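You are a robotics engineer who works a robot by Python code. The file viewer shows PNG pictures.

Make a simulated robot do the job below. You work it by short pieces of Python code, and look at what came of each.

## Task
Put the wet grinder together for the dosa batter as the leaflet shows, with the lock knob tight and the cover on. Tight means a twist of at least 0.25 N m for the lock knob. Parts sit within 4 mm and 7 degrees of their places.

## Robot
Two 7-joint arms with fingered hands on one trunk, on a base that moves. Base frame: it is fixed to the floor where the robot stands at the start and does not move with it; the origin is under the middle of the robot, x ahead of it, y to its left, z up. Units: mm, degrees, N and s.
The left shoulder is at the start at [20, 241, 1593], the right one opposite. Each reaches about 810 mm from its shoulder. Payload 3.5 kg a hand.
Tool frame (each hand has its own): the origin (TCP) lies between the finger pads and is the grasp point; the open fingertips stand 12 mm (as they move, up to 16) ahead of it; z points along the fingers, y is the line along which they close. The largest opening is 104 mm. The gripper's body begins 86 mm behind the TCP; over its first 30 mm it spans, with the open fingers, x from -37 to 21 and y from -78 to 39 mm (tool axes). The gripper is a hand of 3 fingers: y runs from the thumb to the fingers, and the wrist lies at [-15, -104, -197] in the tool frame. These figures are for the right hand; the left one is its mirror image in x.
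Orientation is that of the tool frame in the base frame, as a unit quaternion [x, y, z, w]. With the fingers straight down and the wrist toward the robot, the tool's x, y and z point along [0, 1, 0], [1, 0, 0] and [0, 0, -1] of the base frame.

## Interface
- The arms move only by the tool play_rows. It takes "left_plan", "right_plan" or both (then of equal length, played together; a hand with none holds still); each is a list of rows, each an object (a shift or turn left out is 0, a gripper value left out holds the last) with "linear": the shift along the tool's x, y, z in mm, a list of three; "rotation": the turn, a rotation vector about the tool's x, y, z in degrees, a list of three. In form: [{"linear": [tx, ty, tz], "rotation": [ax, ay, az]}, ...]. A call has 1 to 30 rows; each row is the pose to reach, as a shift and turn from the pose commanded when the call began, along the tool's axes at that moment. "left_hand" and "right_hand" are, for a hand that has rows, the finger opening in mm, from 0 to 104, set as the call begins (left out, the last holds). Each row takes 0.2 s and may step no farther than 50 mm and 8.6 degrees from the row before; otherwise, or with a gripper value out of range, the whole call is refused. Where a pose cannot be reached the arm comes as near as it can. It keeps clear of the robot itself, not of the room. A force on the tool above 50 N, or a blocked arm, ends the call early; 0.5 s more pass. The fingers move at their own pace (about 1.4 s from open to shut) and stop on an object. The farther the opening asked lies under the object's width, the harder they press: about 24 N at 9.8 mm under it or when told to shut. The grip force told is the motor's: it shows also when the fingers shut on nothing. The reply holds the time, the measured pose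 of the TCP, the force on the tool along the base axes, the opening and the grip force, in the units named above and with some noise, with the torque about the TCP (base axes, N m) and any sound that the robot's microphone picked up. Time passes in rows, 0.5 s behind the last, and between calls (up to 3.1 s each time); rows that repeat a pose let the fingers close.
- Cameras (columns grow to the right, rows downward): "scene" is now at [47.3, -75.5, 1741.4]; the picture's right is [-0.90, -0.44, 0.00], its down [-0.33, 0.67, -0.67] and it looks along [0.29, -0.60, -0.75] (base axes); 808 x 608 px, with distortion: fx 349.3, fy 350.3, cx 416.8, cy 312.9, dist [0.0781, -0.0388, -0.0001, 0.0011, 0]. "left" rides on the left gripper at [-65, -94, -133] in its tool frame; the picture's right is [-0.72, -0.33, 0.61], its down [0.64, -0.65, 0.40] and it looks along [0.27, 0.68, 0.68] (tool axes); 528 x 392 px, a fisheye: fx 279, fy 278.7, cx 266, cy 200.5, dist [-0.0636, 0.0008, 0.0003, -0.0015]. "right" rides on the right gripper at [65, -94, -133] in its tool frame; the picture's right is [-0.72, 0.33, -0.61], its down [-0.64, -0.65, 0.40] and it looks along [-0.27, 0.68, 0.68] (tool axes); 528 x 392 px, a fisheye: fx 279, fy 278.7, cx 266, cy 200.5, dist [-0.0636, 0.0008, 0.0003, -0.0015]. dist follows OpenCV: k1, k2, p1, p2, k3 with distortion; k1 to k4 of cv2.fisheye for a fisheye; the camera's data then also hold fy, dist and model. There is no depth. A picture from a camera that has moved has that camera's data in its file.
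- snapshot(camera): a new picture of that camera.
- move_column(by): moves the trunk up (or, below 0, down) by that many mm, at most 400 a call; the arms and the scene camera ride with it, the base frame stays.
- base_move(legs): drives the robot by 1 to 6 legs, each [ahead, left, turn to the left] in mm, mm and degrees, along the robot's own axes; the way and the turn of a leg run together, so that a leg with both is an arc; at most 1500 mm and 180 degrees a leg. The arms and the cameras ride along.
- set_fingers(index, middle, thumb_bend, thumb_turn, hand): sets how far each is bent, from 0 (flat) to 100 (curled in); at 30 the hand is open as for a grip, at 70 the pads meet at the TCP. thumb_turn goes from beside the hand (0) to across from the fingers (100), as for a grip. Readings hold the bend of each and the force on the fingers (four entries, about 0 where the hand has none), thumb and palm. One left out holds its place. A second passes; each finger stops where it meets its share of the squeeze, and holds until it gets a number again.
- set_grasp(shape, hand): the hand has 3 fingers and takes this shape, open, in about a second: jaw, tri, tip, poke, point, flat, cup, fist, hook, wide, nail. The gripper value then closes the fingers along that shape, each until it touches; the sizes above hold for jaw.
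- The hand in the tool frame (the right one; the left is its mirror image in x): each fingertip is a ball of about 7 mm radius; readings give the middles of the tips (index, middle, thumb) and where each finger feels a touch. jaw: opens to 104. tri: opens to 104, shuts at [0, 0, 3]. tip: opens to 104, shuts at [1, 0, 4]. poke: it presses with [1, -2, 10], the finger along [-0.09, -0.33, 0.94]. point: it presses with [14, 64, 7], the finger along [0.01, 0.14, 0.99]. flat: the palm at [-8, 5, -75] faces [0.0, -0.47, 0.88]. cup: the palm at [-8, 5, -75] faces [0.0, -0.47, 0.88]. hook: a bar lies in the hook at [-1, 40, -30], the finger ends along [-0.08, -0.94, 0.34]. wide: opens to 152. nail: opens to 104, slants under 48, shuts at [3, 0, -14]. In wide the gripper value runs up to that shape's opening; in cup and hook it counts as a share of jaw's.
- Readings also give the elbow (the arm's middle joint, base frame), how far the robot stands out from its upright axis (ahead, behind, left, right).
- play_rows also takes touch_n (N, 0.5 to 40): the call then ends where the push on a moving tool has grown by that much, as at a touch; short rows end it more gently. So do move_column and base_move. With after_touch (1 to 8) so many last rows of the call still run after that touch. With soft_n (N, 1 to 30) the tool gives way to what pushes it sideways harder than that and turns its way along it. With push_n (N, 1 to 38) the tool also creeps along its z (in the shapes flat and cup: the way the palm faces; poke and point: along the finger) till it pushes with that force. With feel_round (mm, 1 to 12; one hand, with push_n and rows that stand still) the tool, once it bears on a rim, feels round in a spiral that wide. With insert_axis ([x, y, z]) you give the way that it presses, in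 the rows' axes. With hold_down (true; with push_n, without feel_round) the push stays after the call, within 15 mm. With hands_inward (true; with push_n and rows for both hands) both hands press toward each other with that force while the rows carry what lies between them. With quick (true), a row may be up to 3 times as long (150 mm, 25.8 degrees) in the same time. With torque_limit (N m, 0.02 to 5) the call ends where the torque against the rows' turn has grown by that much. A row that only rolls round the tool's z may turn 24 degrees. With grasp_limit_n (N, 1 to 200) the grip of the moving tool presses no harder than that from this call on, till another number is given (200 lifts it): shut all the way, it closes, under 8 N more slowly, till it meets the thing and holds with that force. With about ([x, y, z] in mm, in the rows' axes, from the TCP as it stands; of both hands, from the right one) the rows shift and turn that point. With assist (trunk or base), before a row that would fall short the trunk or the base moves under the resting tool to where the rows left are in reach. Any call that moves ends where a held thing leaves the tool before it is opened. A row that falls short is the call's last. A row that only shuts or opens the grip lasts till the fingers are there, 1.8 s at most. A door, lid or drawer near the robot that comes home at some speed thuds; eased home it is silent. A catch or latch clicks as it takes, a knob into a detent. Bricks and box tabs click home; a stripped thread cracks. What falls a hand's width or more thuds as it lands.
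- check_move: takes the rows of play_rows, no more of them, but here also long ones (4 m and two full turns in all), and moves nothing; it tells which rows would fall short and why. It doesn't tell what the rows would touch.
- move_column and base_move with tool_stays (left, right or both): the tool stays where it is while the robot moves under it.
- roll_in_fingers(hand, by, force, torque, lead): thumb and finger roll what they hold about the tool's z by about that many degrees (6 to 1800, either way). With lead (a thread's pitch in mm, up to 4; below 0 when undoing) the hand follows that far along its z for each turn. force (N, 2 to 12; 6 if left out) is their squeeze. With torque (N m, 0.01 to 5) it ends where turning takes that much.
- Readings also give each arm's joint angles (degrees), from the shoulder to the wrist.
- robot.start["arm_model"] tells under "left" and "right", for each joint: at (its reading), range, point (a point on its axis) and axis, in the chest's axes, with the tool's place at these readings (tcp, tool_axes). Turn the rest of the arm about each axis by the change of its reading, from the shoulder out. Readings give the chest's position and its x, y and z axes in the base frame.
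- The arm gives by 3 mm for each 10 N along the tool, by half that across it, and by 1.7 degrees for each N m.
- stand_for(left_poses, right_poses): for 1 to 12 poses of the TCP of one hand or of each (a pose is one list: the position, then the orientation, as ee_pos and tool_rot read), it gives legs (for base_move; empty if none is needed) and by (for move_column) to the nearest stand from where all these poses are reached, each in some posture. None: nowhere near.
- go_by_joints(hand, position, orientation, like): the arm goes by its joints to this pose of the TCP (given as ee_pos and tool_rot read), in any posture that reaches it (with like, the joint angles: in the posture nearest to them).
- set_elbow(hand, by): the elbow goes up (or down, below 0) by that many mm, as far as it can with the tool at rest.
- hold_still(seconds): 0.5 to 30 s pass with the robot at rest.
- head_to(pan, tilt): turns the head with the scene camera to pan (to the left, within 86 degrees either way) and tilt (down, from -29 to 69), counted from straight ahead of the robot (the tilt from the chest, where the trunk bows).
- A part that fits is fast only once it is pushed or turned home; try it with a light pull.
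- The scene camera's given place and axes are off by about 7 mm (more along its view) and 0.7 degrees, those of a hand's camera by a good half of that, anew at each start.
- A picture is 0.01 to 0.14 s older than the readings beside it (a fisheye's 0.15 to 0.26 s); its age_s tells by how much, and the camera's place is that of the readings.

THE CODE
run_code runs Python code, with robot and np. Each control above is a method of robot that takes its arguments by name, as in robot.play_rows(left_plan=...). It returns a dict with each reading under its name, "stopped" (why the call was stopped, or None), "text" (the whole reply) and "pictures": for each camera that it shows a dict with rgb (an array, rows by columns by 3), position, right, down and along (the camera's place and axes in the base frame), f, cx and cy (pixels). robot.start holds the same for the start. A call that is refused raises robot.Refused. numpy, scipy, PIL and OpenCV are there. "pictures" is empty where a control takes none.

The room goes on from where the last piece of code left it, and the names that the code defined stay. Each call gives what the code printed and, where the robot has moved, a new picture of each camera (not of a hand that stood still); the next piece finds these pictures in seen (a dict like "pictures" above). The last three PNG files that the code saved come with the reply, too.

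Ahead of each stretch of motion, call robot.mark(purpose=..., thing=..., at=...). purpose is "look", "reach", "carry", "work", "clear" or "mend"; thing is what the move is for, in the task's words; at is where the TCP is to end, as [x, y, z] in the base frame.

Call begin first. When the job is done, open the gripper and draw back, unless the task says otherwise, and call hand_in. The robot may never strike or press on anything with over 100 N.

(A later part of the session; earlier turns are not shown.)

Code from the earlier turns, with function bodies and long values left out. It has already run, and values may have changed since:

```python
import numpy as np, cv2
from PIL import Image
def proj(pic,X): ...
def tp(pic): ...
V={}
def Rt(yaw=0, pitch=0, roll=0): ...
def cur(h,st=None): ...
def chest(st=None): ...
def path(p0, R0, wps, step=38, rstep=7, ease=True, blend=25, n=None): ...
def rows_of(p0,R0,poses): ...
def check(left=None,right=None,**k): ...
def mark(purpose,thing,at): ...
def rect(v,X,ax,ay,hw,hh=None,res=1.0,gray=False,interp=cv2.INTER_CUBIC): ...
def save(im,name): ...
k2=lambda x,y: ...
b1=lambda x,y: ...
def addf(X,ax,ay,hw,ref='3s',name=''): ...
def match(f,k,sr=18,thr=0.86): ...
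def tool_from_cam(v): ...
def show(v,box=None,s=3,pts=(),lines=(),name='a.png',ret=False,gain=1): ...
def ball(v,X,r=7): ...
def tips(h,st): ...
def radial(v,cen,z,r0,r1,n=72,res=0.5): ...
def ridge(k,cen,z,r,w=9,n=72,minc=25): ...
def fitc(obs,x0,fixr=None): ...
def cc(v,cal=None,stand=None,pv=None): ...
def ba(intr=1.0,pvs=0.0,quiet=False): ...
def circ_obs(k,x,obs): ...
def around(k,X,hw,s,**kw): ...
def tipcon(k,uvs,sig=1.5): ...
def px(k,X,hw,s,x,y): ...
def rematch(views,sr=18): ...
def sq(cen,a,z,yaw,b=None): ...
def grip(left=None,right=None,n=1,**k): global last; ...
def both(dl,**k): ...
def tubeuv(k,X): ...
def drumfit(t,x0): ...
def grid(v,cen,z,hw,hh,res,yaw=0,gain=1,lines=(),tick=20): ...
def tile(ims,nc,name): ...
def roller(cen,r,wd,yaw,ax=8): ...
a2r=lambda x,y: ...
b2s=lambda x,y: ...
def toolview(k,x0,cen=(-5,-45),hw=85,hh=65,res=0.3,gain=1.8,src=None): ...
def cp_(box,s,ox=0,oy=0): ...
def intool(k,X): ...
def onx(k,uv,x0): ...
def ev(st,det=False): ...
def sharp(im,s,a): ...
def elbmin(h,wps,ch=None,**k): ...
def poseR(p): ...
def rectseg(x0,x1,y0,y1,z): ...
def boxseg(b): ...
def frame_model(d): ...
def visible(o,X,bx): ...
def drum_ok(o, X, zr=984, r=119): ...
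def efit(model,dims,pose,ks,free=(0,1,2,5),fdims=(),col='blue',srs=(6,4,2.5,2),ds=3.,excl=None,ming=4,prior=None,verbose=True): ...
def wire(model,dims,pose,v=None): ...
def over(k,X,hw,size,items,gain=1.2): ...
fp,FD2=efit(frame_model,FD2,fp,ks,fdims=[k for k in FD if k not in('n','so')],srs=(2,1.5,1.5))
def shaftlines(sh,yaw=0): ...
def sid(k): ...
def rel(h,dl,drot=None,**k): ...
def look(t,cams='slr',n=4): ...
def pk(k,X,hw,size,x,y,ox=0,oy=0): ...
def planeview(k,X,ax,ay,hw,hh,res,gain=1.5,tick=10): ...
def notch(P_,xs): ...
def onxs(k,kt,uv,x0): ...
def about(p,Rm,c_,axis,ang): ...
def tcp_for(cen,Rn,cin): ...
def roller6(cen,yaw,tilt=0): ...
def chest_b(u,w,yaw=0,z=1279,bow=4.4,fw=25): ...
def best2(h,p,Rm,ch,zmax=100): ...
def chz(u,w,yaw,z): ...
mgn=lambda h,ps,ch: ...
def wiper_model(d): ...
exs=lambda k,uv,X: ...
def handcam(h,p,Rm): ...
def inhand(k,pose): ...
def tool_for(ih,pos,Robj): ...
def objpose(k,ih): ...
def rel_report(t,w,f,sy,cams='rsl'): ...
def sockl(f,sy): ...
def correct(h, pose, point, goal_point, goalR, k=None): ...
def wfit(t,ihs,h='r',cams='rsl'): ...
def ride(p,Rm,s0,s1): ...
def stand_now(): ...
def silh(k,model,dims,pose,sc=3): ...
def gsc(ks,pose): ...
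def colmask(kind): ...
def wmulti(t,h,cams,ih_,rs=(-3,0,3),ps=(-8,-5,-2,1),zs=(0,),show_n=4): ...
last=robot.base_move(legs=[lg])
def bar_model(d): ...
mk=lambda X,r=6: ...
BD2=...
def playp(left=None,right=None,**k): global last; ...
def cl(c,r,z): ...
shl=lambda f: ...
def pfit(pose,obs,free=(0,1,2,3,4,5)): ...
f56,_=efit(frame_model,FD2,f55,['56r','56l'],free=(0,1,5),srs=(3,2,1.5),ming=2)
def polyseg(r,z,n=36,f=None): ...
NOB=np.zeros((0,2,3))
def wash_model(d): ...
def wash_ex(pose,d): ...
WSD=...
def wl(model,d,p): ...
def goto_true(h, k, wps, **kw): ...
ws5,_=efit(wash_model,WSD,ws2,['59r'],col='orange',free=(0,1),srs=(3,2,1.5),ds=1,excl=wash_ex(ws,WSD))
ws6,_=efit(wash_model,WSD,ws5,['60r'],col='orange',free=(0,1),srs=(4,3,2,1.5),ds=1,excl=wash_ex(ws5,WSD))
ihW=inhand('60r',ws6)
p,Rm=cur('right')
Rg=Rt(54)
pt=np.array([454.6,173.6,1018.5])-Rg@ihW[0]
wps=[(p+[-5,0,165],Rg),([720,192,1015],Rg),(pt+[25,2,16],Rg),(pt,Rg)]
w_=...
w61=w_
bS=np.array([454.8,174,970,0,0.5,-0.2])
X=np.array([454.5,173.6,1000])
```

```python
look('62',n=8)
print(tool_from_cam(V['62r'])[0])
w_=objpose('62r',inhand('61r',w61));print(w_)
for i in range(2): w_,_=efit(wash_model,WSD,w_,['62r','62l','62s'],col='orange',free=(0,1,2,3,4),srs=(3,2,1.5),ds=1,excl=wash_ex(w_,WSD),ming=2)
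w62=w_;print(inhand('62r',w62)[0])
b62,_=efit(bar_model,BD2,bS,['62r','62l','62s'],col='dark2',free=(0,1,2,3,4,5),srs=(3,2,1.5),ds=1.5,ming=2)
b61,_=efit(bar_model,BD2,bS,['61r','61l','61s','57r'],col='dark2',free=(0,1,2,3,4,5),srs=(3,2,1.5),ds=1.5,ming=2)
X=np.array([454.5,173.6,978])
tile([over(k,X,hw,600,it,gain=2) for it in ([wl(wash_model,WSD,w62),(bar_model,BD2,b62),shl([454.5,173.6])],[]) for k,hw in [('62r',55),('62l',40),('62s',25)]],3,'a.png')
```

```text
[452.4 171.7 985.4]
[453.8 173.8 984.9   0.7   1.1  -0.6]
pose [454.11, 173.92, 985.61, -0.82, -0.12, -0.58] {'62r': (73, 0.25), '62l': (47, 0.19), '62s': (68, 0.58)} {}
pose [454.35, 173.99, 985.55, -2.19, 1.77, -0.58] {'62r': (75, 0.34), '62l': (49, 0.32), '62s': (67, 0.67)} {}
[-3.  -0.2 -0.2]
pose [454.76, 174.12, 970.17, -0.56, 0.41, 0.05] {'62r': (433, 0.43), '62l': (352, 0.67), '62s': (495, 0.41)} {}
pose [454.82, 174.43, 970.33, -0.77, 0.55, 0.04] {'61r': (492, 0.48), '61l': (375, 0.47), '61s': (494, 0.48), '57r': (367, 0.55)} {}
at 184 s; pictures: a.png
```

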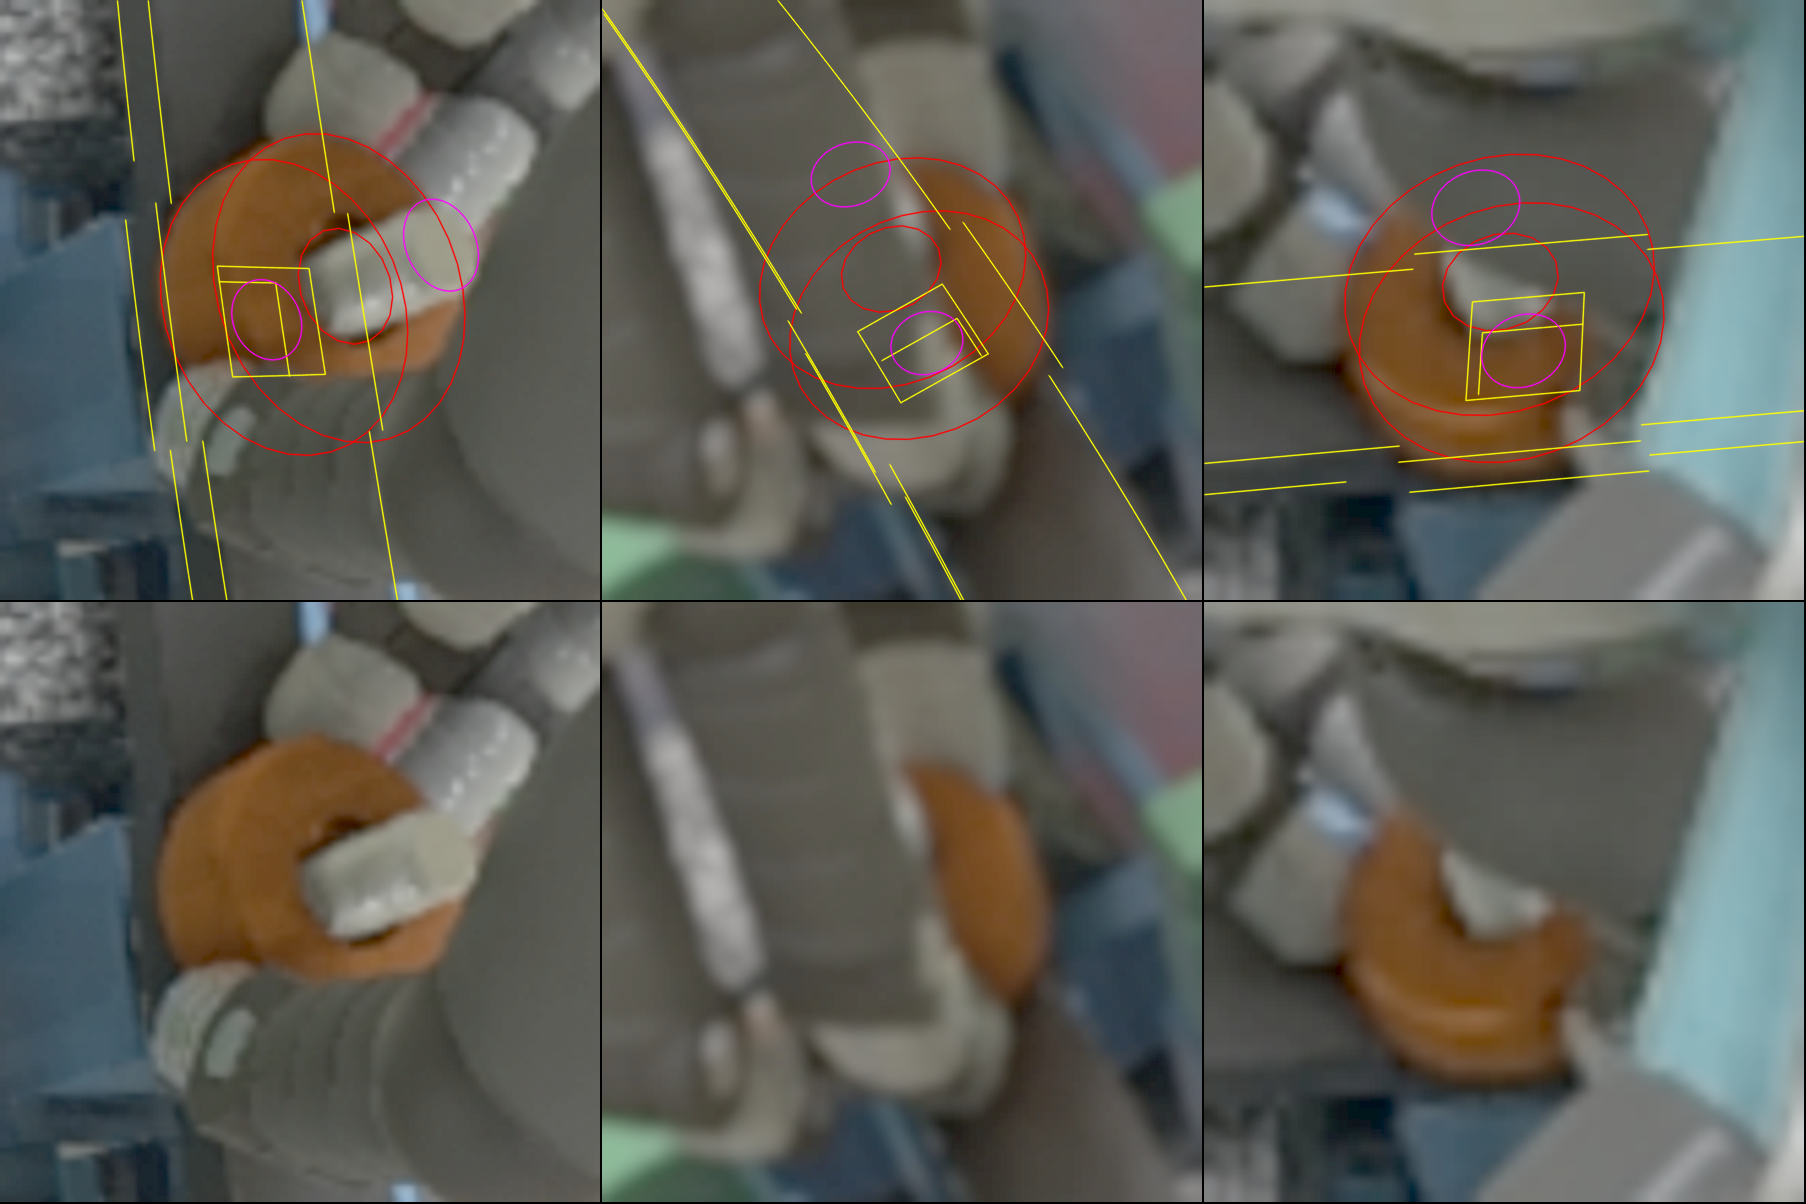

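```python
def sqr(c,h,z): return np.array([[c[0]+a,c[1]+b,z] for a,b in[(-h,-h),(h,-h),(h,h),(-h,h),(-h,-h)]])
c_=[454.7,174.0];X=np.array([454.7,174,972.])
tile([over(k,X,hw,600,it,gain=2.2) for it in ([[sqr(c_,6,970.2)],[sqr(c_,6,974)]],[]) for k,hw in [('57r',28),('61r',25),('58l',18)]],3,'a.png')
tile([over(k,X+[0,0,-3],hw,600,it,gain=2.0) for it in ([[sqr(c_,6,970.2)],[sqr(c_,6,974)],[sqr(c_,15,962.3)]],[]) for k,hw in [('52l',35),('44r',35),('55r',30)]],3,'b.png')
```

```text
at 184 s; pictures: a.png, b.png
```

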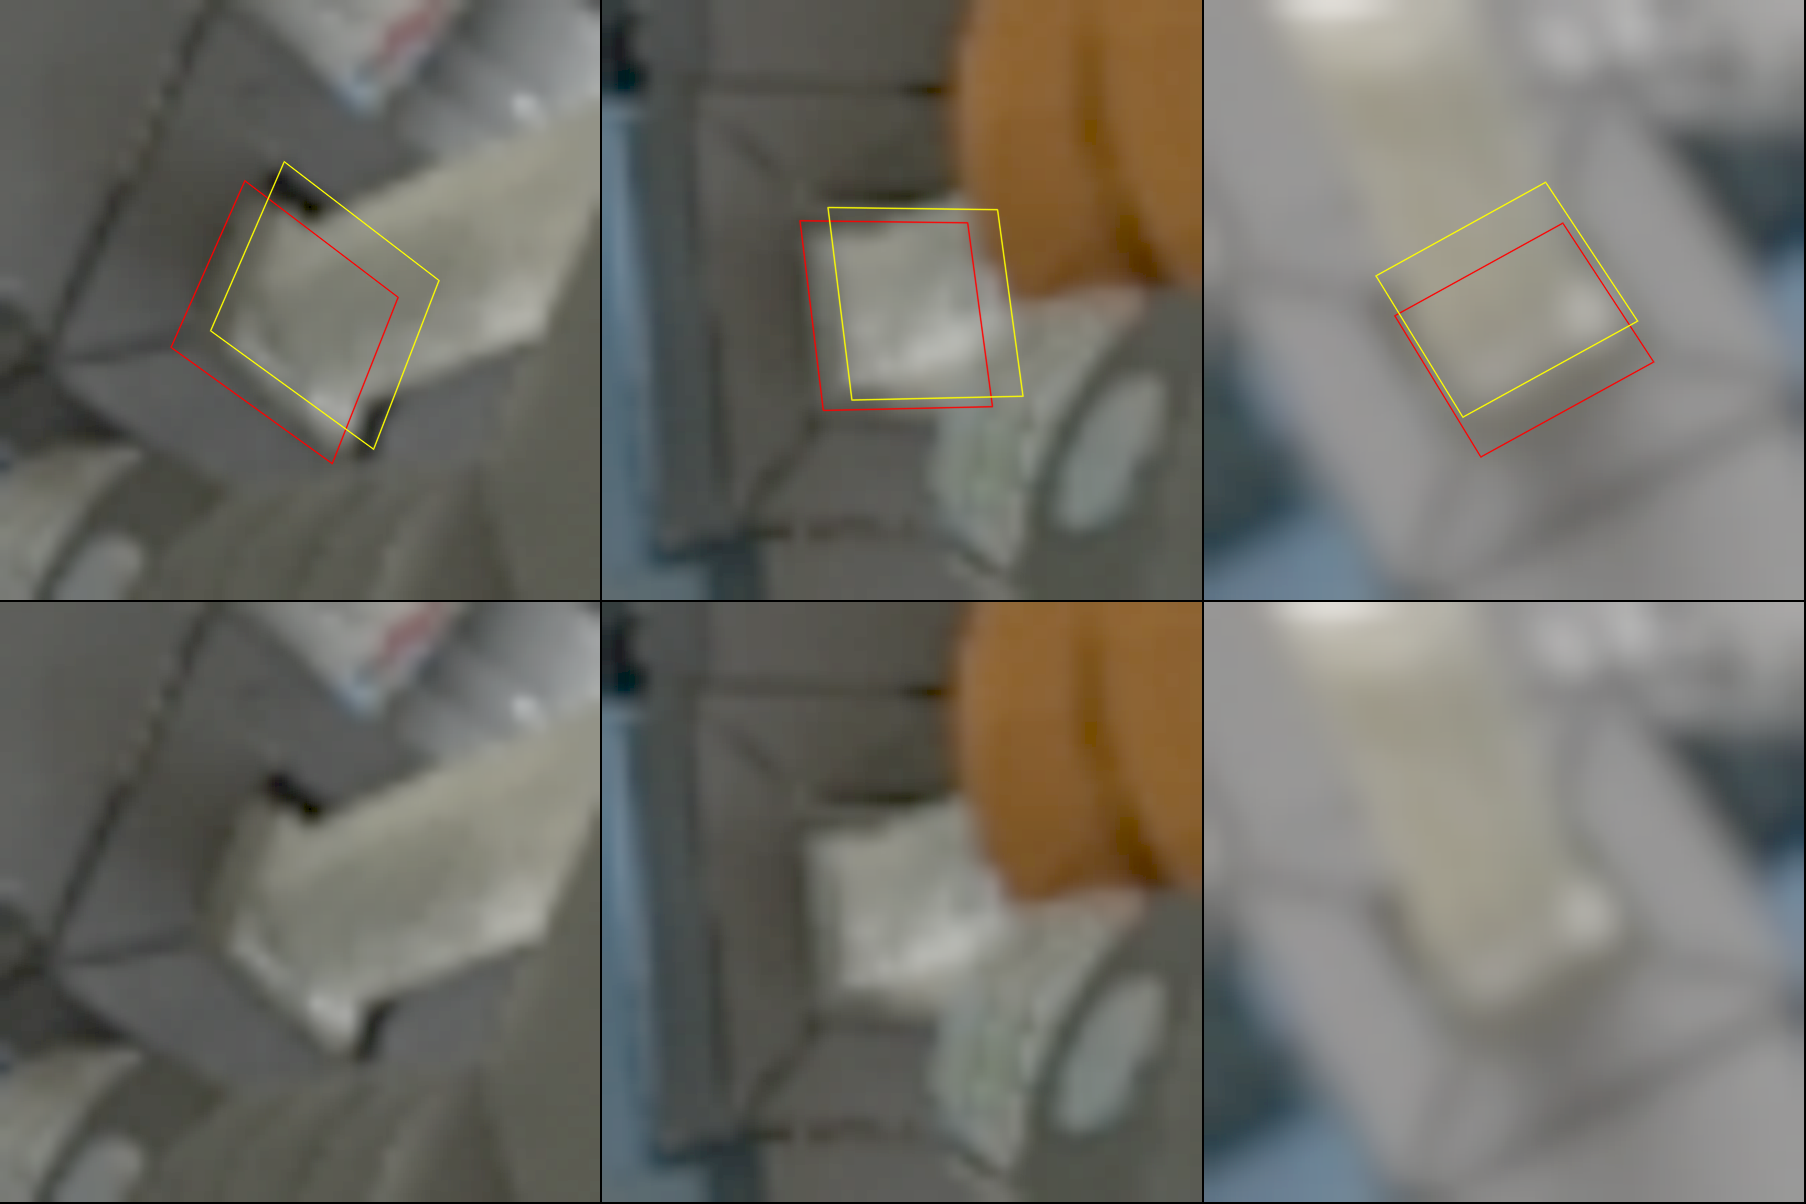

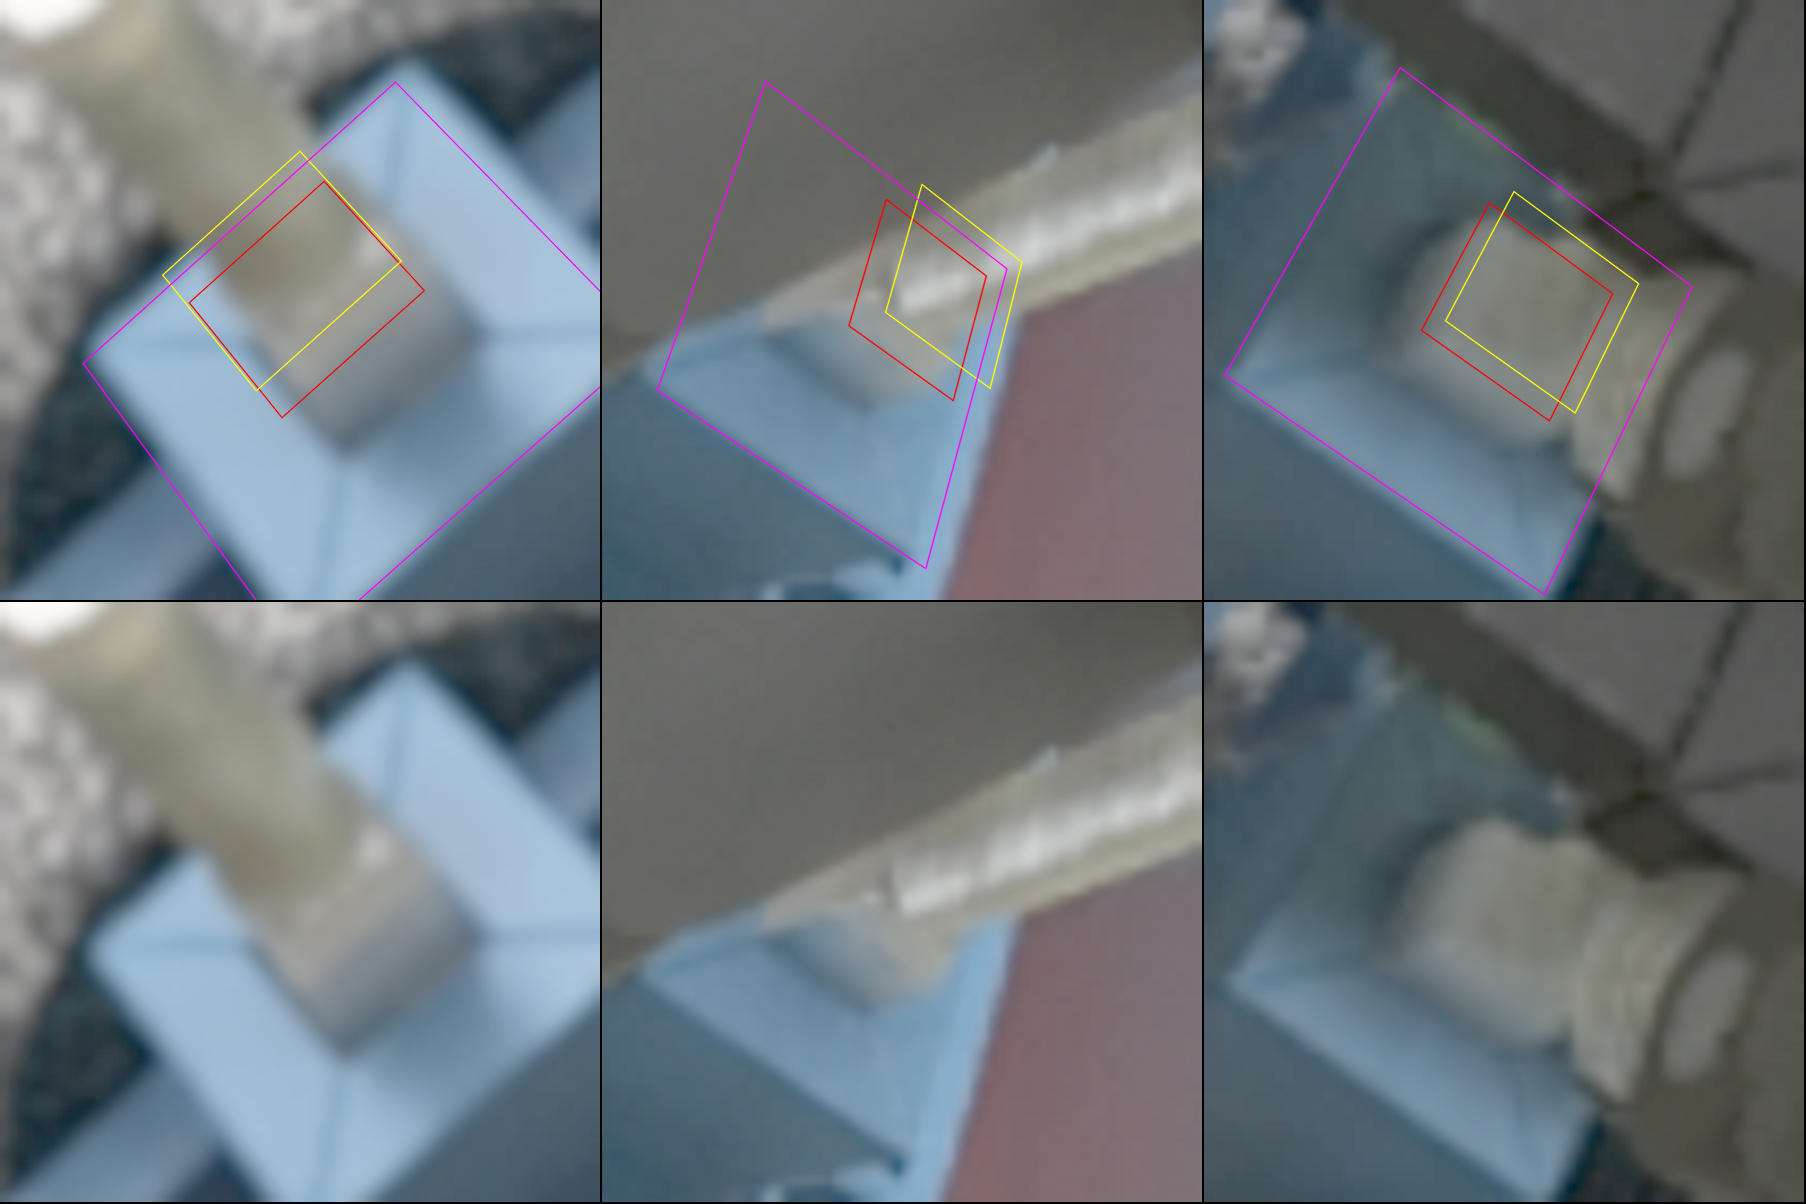

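```python
mark('work','orange washer',[452.4,171.7,981])
rel('right',[[0.3,0.3,-5]],n=4,touch_n=5)
print(last['stopped']);look('63','r',n=2);print(tool_from_cam(V['63r'])[0])
```

```text
STOPPED: stopped in row 4 (right hand): the force on the tool changed by as much as was asked; the commanded pose now lies on the row's line, as far along as the tool got
right p [452.2 169.8 984.9] ypr [53.9 -0.3  0.3] F [ 0.  -0.1  2. ] Tq [-0.05, -0.02, 0.01] w 29.1 g 9.0 ff [4.1, 4.2, 0.0, 0.0, 7.9, 0.0] elb [ 818.  129. 1250.] q [90.0, 14.0, -105.0, 109.0, 50.0, -52.0, 57.0]
  | right_touch: [[4.6, 15.8, 4.4], [-9.8, 16.2, 3.6], [-1.1, -15.9, 2.4]]
  | right joints allow a turn about the tool's z of: [130.0, -30.0]
  | stops so far: 2
  | stopped in row 4 (right hand): the force on the tool changed by as much as was asked; the commanded pose now lies on the row's line, as far along as the tool got
stopped in row 4 (right hand): the force on the tool changed by as much as was asked; the commanded pose now lies on the row's line, as far along as the tool got
[452.7 172.1 985.3]
at 186 s; pictures: scene
```

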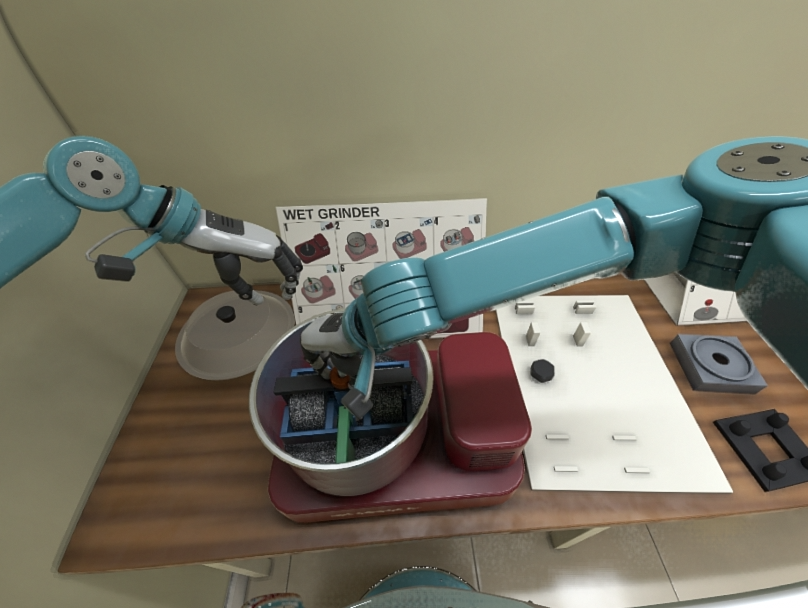

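```python
def knob_rings(d):
    f=lambda a:d['R0']+d['A']*np.cos(6*a)
    return [np.array([s[0] for s in polyseg(0,z_,72,f)]) for z_ in(-d['e'],-d['h'])]+[np.array([s[0] for s in polyseg(d['R0']-d['A'],0,72)])]+[np.array([s[0] for s in polyseg(d['rh'],-d['H'],72)])]
def knob_sil(k,d,pose,sc=4,hw=60):
    v=cc(k);c0_=proj(v,pose[:3]+[0,0,-8])[0].round().astype(int)-hw;m=np.zeros((2*hw*sc,2*hw*sc),np.uint8)
    rs=[((proj(v,r@poseR(pose).T+pose[:3])-c0_+.5)*sc-.5) for r in knob_rings(d)]
    fp_=lambda q:cv2.fillPoly(m,[np.round(q*8).astype(np.int32)],1,8,3)
    for r in rs[:3]: fp_(r)
    for a,b in((rs[0],rs[1]),(rs[2],rs[0])):
        for i in range(72): fp_(np.array([a[i],a[(i+1)%72],b[(i+1)%72],b[i]]))
    if d['H']>d['h']:
        top=((proj(v,(knob_rings(d)[3]+[0,0,d['H']-d['h']])@poseR(pose).T+pose[:3])-c0_+.5)*sc-.5);cv2.fillConvexPoly(m,cv2.convexHull(np.round(np.r_[top,rs[3]]*8).astype(np.int32)),1,8,3)
    return cv2.resize(m.astype(np.float32),(2*hw,2*hw),interpolation=cv2.INTER_AREA),c0_
def kcrop(k,c0_,hw=60):
    g=np.pad(cc(k)['rgb'].astype(np.float32).mean(-1),100,mode='edge');return g[c0_[1]+100:c0_[1]+100+2*hw,c0_[0]+100:c0_[0]+100+2*hw]
KD=dict(R0=22.2,A=1.5,e=1.5,h=18,rh=10,H=18);kp=np.array([828,265,786,0,0,-10.])
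kk=['53r','52r','49l','46l','46r','57s','49s','45s']
ref={}
for k in kk:
    m,c0_=knob_sil(k,KD,kp);g=kcrop(k,c0_);band=cv2.dilate((m>.5).astype(np.uint8),np.ones((9,9)))>0
    lo=np.median(g[m>.9]);ref[k]=(band,np.clip((150-g)/(150-lo-15)*1.0+0,0,1),lo)
def kres(x):
    d=dict(KD);d.update(R0=x[4],A=x[5],h=x[6]);p=np.r_[x[:3],0,0,x[3]];out=[]
    for k in kk:
        m,c0_=knob_sil(k,d,p);g=kcrop(k,c0_);m=cv2.GaussianBlur(m,(0,0),.7);lo=ref[k][2]
        band=cv2.dilate((m>.5).astype(np.uint8),np.ones((9,9)))>0;a_=np.clip((195-g)/(195-lo),0,1);out.append((((m-a_)*band)**2).sum()/np.sqrt(m.sum()))
    return sum(out)
from scipy.optimize import minimize
s=minimize(kres,np.r_[kp[:3],kp[5],22.2,1.5,18],method='Powell',options=dict(maxfev=700,xtol=.05,ftol=1e-3));print(s.x,s.fun)
KD.update(R0=s.x[4],A=s.x[5],h=s.x[6]);kp=np.r_[s.x[:3],0,0,s.x[3]]
kl=lambda d,p:[np.r_[r,r[:1]]@poseR(p).T+p[:3] for r in knob_rings(d)[:3]]
tile([over(k,kp[:3]+[0,0,-8],hw,400,[kl(KD,kp)],gain=1.8) for k,hw in [('53r',48),('52r',25),('49l',25),('46l',25),('46r',22),('57s',18),('49s',18),('23r',25)]],4,'a.png')
```

```text
[827.1 267.1 789.   13.5  23.    1.   20. ] 9.083226
at 186 s; pictures: a.png
```

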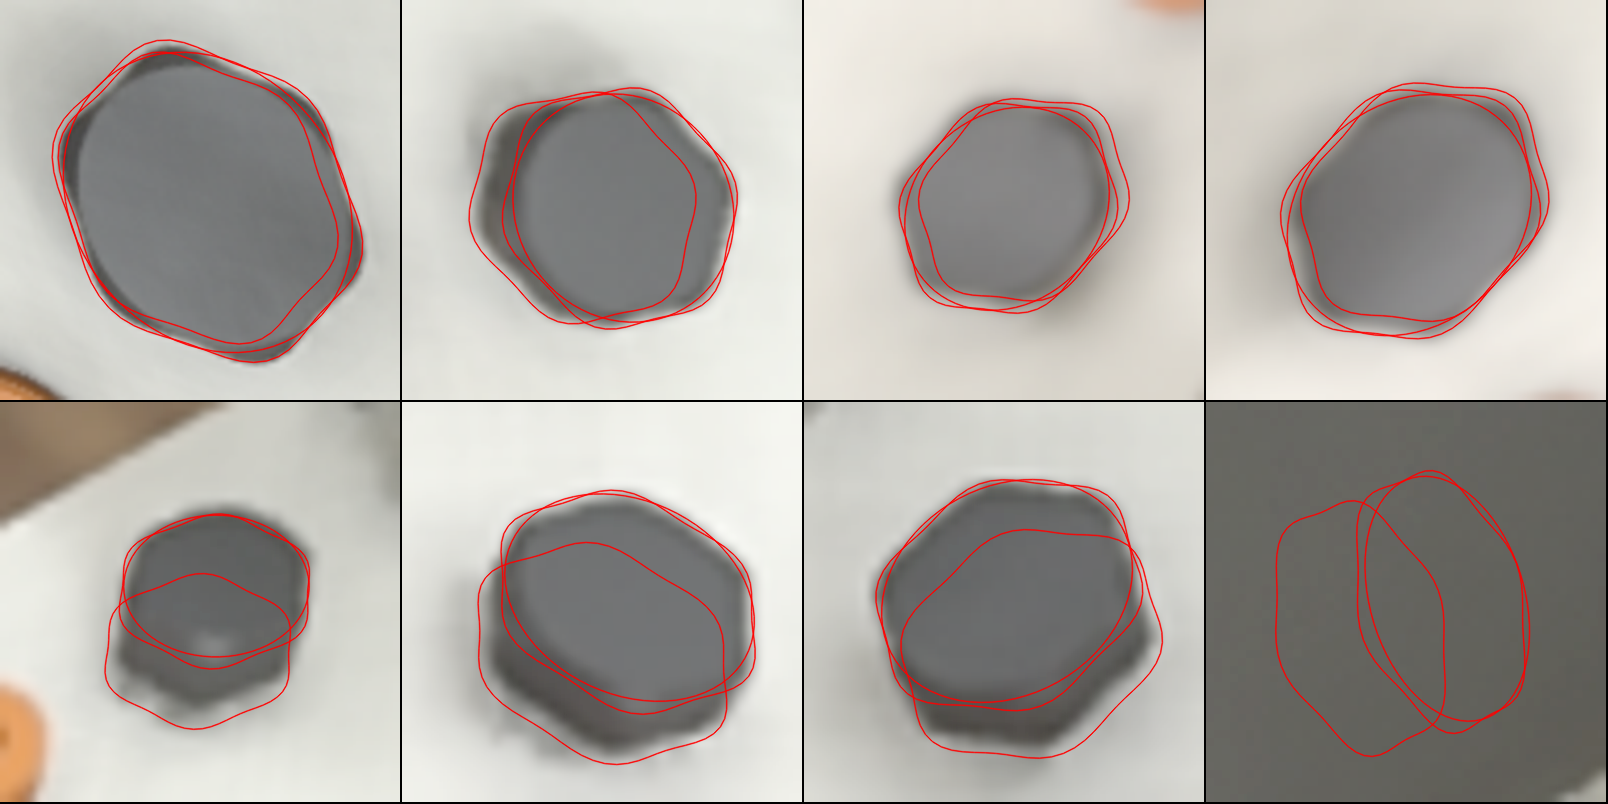

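```python
KD.update(R0=22.2,A=1.3,h=18);kp=np.array([827.3,266.8,788.8,0,0,12.5])
p,Rm=cur('right');Rg=Rt(12.5)
gk=np.array([827.3,266.8,783.5])+Rg@[1.5,0,0];print(gk)
pc=tool_from_cam(V['63r'])[0]
Rp=[cur('right')]*2+path(p,Rm,[(p+[0,0,52],Rm),([640,210,1035],Rt(35)),(gk+[-20,-8,200],Rt(16)),(gk+[0,0,90],Rg),(gk+p-pc+[0,2,0],Rg)],step=40)
playp(right=Rp,dry=True)
mark('reach','lock knob',gk)
playp(right=Rp+Rp[-1:],right_hand=58)
```

```text
[825.8 266.5 783.5]
20 every row is in reach
right fingertips at the last pose, as now bent (base frame): [[268.0, -1096.0, 780.0], [259.0, -1110.0, 780.0], [229.0, -1076.0, 781.0]]
right p [826.2 268.1 784.1] ypr [12.4  0.2 -0.1] F [ 0.6 -0.2  0. ] Tq [0.0, -0.01, 0.0] w 58.0 g 0.0 ff [0.1, 0.0, 0.1, 0.0, 0.0, 0.0] elb [ 998.    4. 1166.] q [63.0, 52.0, -105.0, 87.0, 20.0, -26.0, 72.0]
  | right joints allow a turn about the tool's z of: [140.0, -90.0]
  | stops so far: 2
at 191 s; pictures: scene, right
```

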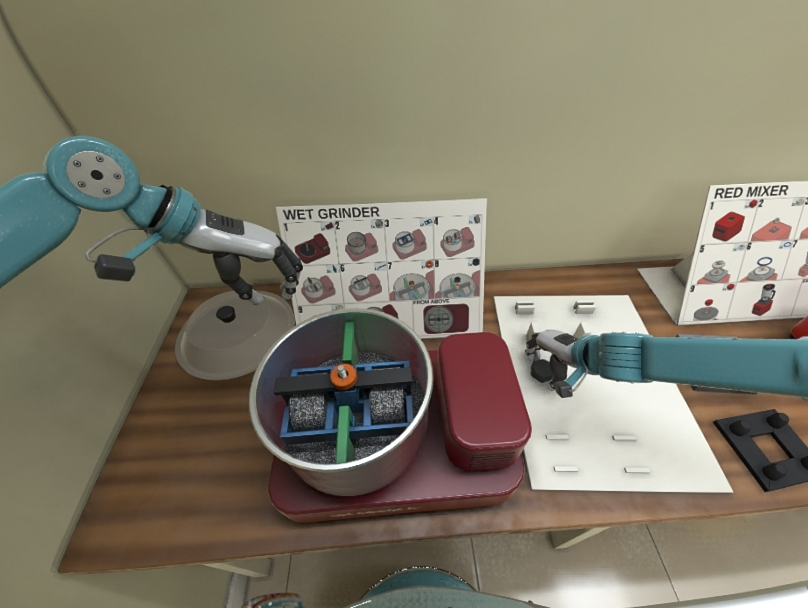

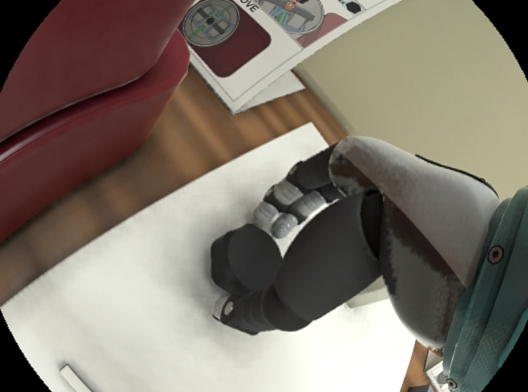

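```python
look('64',n=6)
print(tool_from_cam(V['64r'])[0])
w_=w62.copy();w_[3:5]=0
for i in range(2): w_,_=efit(wash_model,WSD,w_,['64l','64s'],col='orange',free=(0,1,2),srs=(3,2,1.5),ds=1,excl=wash_ex(w_,WSD),ming=2)
w64=w_
ims=[over('64r',kp[:3]+[0,0,-8],55,600,it,gain=2.2) for it in ([kl(KD,kp)],[])]
ims+=[planeview('64r',np.array([827.3,266.8,788.8]),np.array([1,0,0.]),np.array([0,-1,0.]),45,45,0.15,gain=2.2)]
X=np.array([454.5,173.6,985])
ims+=[over('64l',X,35,600,[wl(wash_model,WSD,w64),[],shl([454.5,173.6])],gain=1.6),over('64s',X,25,600,[wl(wash_model,WSD,w64),[],shl([454.5,173.6])],gain=1.6)]
tile(ims,3,'a.png')
```

```text
[826.6 267.2 784.6]
pose [455.71, 174.37, 984.46, 0.0, 0.0, -0.58] {'64l': (119, 0.31), '64s': (124, 0.58)} {}
pose [455.69, 174.33, 984.47, 0.0, 0.0, -0.58] {'64l': (116, 0.31), '64s': (123, 0.57)} {}
at 191 s; pictures: a.png
```

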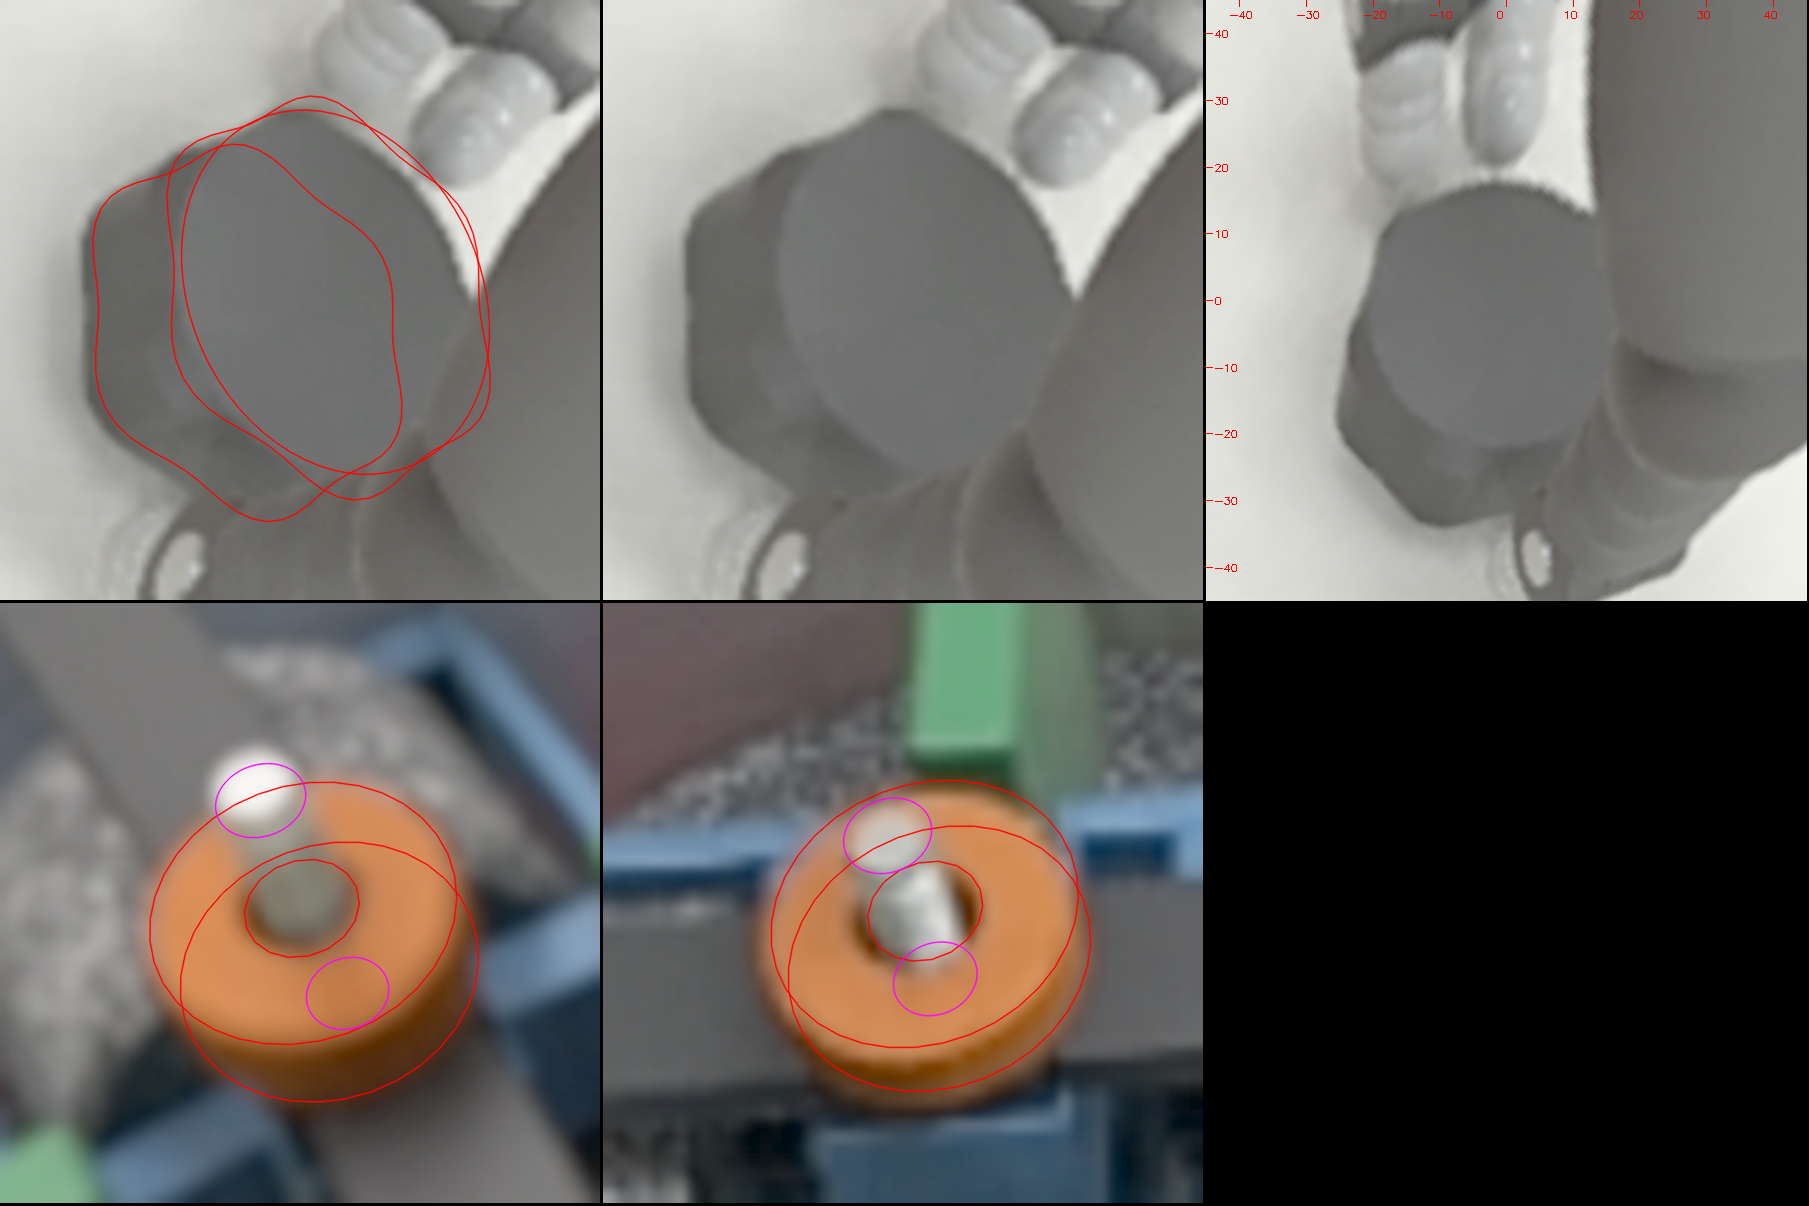

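```python
rel('right',[[-0.9,-0.8,-3.0]],n=1,hold=4,right_hand=32)
print(last['right_fingertips'])
```

```text
right p [825.7 267.  781. ] ypr [12.4  0.2 -0.1] F [0.1 0.1 0.1] Tq [-0.03, 0.03, -0.01] w 36.2 g 15.7 ff [11.1, 6.5, 0.0, 0.0, 17.2, 0.1] elb [ 994.    4. 1163.] q [62.0, 52.0, -105.0, 87.0, 20.0, -26.0, 73.0]
  | left_mean force: [0.06, 0.08, -0.03]
  | right_mean force: [-0.12, 0.01, -0.1]
  | right_touch: [[4.7, 21.5, 4.1], [-11.3, 21.8, 4.6], [-0.5, -20.9, 3.4]]
  | right joints allow a turn about the tool's z of: [140.0, -90.0]
  | stops so far: 2
[[6.0, 26.2, 4.1], [-12.4, 27.0, 3.8], [0.0, -26.5, 2.4]]
at 193 s; pictures: scene, right
```

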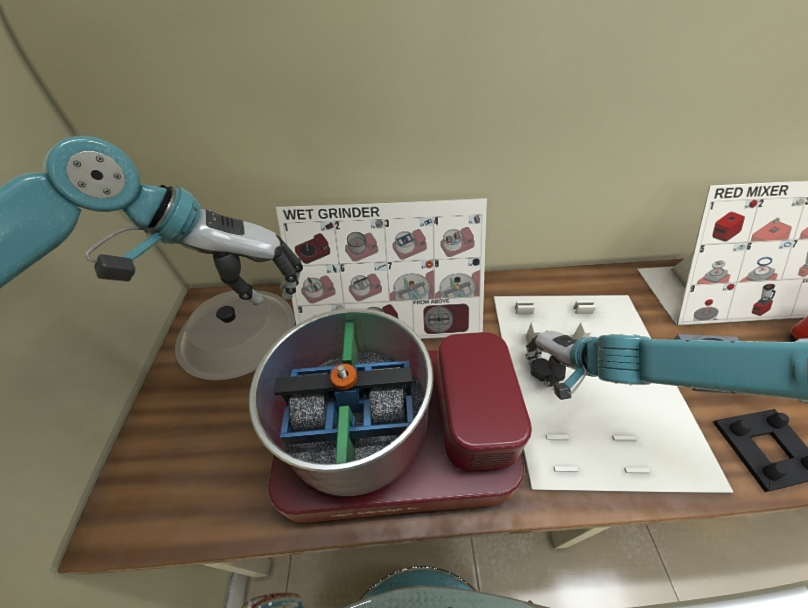

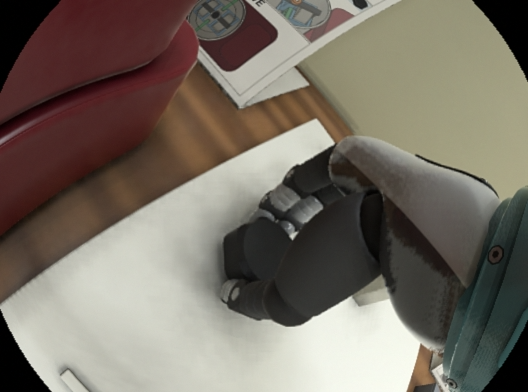

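```python
look('65','rs',n=6)
pc=tool_from_cam(V['65r'])[0];print(pc)
def disc_model(d): return np.array(polyseg(d['r'],0,48)),NOB
def kfit(k,pose,r=19.9,free=(0,1)):
    p_,Rm_=tool_from_cam(V[k])
    def ex(k_,uv,X):
        Xl=(X-p_)@Rm_;return (Xl[:,0]<-6)&(Xl[:,1]<12)|(Xl[:,1]<-17)
    return efit(disc_model,dict(r=r),pose,[k],col='any',free=free,srs=(4,3,2,1.5),ds=1,excl=ex,ming=1.5)[0]
k64=kfit('64r',[827.2,266.6,786.7,0,0,0]);k65=kfit('65r',k64);ihK=inhand('65r',k65);print(ihK[0])
tile([over(k,kp[:3]+[0,0,-8],55,500,[wl(disc_model,dict(r=19.9),q)],gain=2.2) for k,q in (('64r',k64),('65r',k65))],2,'a.png')
ch=chest()
for yw_ in (180,165,150,135,120,90,60,30,0,-15): print(yw_,best2('right',np.array([454,173,1003.]),Rt(yw_),ch,zmax=200))
p,Rm=cur('right')
for y0 in (170,150,135):
    Hk=np.array([454.5,173.6,1022])
    wps=[(p+[-3,0,165],Rt(25)),([720,235,1020],Rt(50)),(Hk+[30,5,14],Rt(y0-20)),(Hk,Rt(y0)),(Hk-[0,0,20],Rt(y0))]+[(Hk-[0,0,20],Rt(y_)) for y_ in np.linspace(y0,-10,5)[1:]]
    r_=robot.check_move(right_plan=rows_of(p,Rm,path(p,Rm,wps,step=60,rstep=16,ease=False)));print(y0,r_['text'][:400])
```

```text
[825.4 266.6 782.2]
pose [826.75, 266.92, 786.7, 0.0, 0.0, 0.0] {'64r': (52, 0.33)} {}
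pose [825.03, 268.55, 786.7, 0.0, 0.0, 0.0] {'65r': (29, 0.35)} {}
[-0.1  2.  -4.5]
180 (array([  84.,  -17.,  -90.,   39.,  113., -104., -120.]), array([ 656.,  103., 1231.]), 6)
165 (array([  85.,  -10.,  -91.,   50.,  118.,  -94., -105.]), array([ 693.,  116., 1230.]), 13)
150 (array([ 85.,  -3., -91.,  61., 119., -84., -90.]), array([ 729.,  123., 1229.]), 20)
135 (array([ 84.,   4., -90.,  71., 116., -73., -74.]), array([ 763.,  126., 1226.]), 27)
120 (array([ 83.,   9., -90.,  80., 109., -64., -56.]), array([ 792.,  124., 1221.]), 32)
90 (array([ 81.,  16., -89.,  97.,  84., -52., -11.]), array([ 829.,  118., 1212.]), 39)
60 (array([  99.,   13., -110.,  109.,   58.,  -43.,   52.]), array([ 816.,  127., 1293.]), 35)
30 (array([ 87.,   9., -98., 112.,  43., -75.,  80.]), array([ 794.,  127., 1234.]), 32)
0 (array([  90.,   -1., -101.,  106.,   48.,  -93.,  110.]), array([ 738.,  127., 1249.]), 22)
-15 (array([  92.,   -7., -103.,  100.,   55.,  -99.,  124.]), array([ 709.,  123., 1261.]), 16)
170 every row is in reach
right fingertips at the last pose, as now bent (base frame): [[478.0, -786.0, 997.0], [463.0, -797.0, 998.0], [445.0, -746.0, 998.0]]
150 every row is in reach
right fingertips at the last pose, as now bent (base frame): [[478.0, -786.0, 997.0], [463.0, -797.0, 998.0], [445.0, -746.0, 998.0]]
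135 every row is in reach
right fingertips at the last pose, as now bent (base frame): [[478.0, -786.0, 997.0], [463.0, -797.0, 998.0], [445.0, -746.0, 998.0]]
at 193 s; pictures: scene, a.png
```

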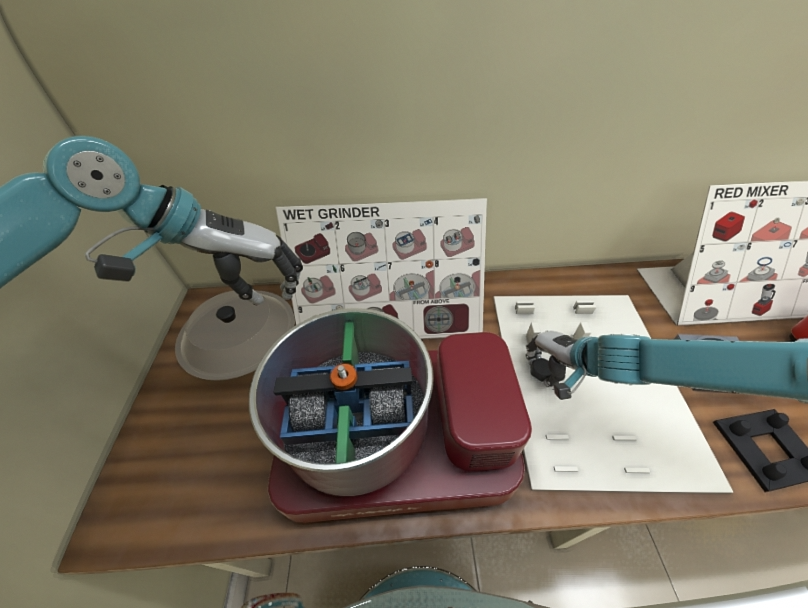

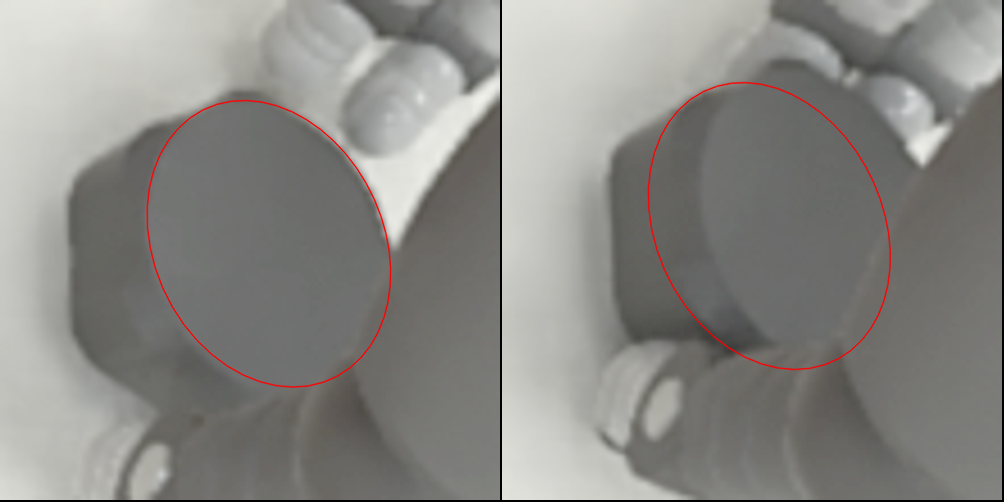

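```python
look('66','rs',n=10)
Xk=kp[:3]+[0,0,-8]
def enh(k,X,hw,size,items=(),lo=20,hi=90):
    v=cc(k);uv=proj(v,X)[0];x0,y0=int(uv[0]-hw),int(uv[1]-hw);s=size/(2*hw)
    im=np.array(Image.fromarray(v['rgb']).crop((x0,y0,x0+2*hw,y0+2*hw)).resize((size,size),Image.BICUBIC)).astype(float)
    im=np.clip((im-lo)/(hi-lo)*255,0,255).astype(np.uint8).copy();cols=[(255,0,0),(255,255,0),(255,0,255),(0,255,0)]
    for i,it in enumerate(items):
        for Ln in it: cv2.polylines(im,[np.round(((proj(v,Ln)-[x0,y0]+.5)*s-.5)*16).astype(np.int32)],False,cols[i%4],1,cv2.LINE_AA,4)
    return im
tile([enh('64r',Xk,55,700),enh('66r',Xk,55,700),enh('64s',Xk,22,700),enh('66s',Xk,22,700)],2,'a.png')
```

```text
at 193 s; pictures: a.png
```

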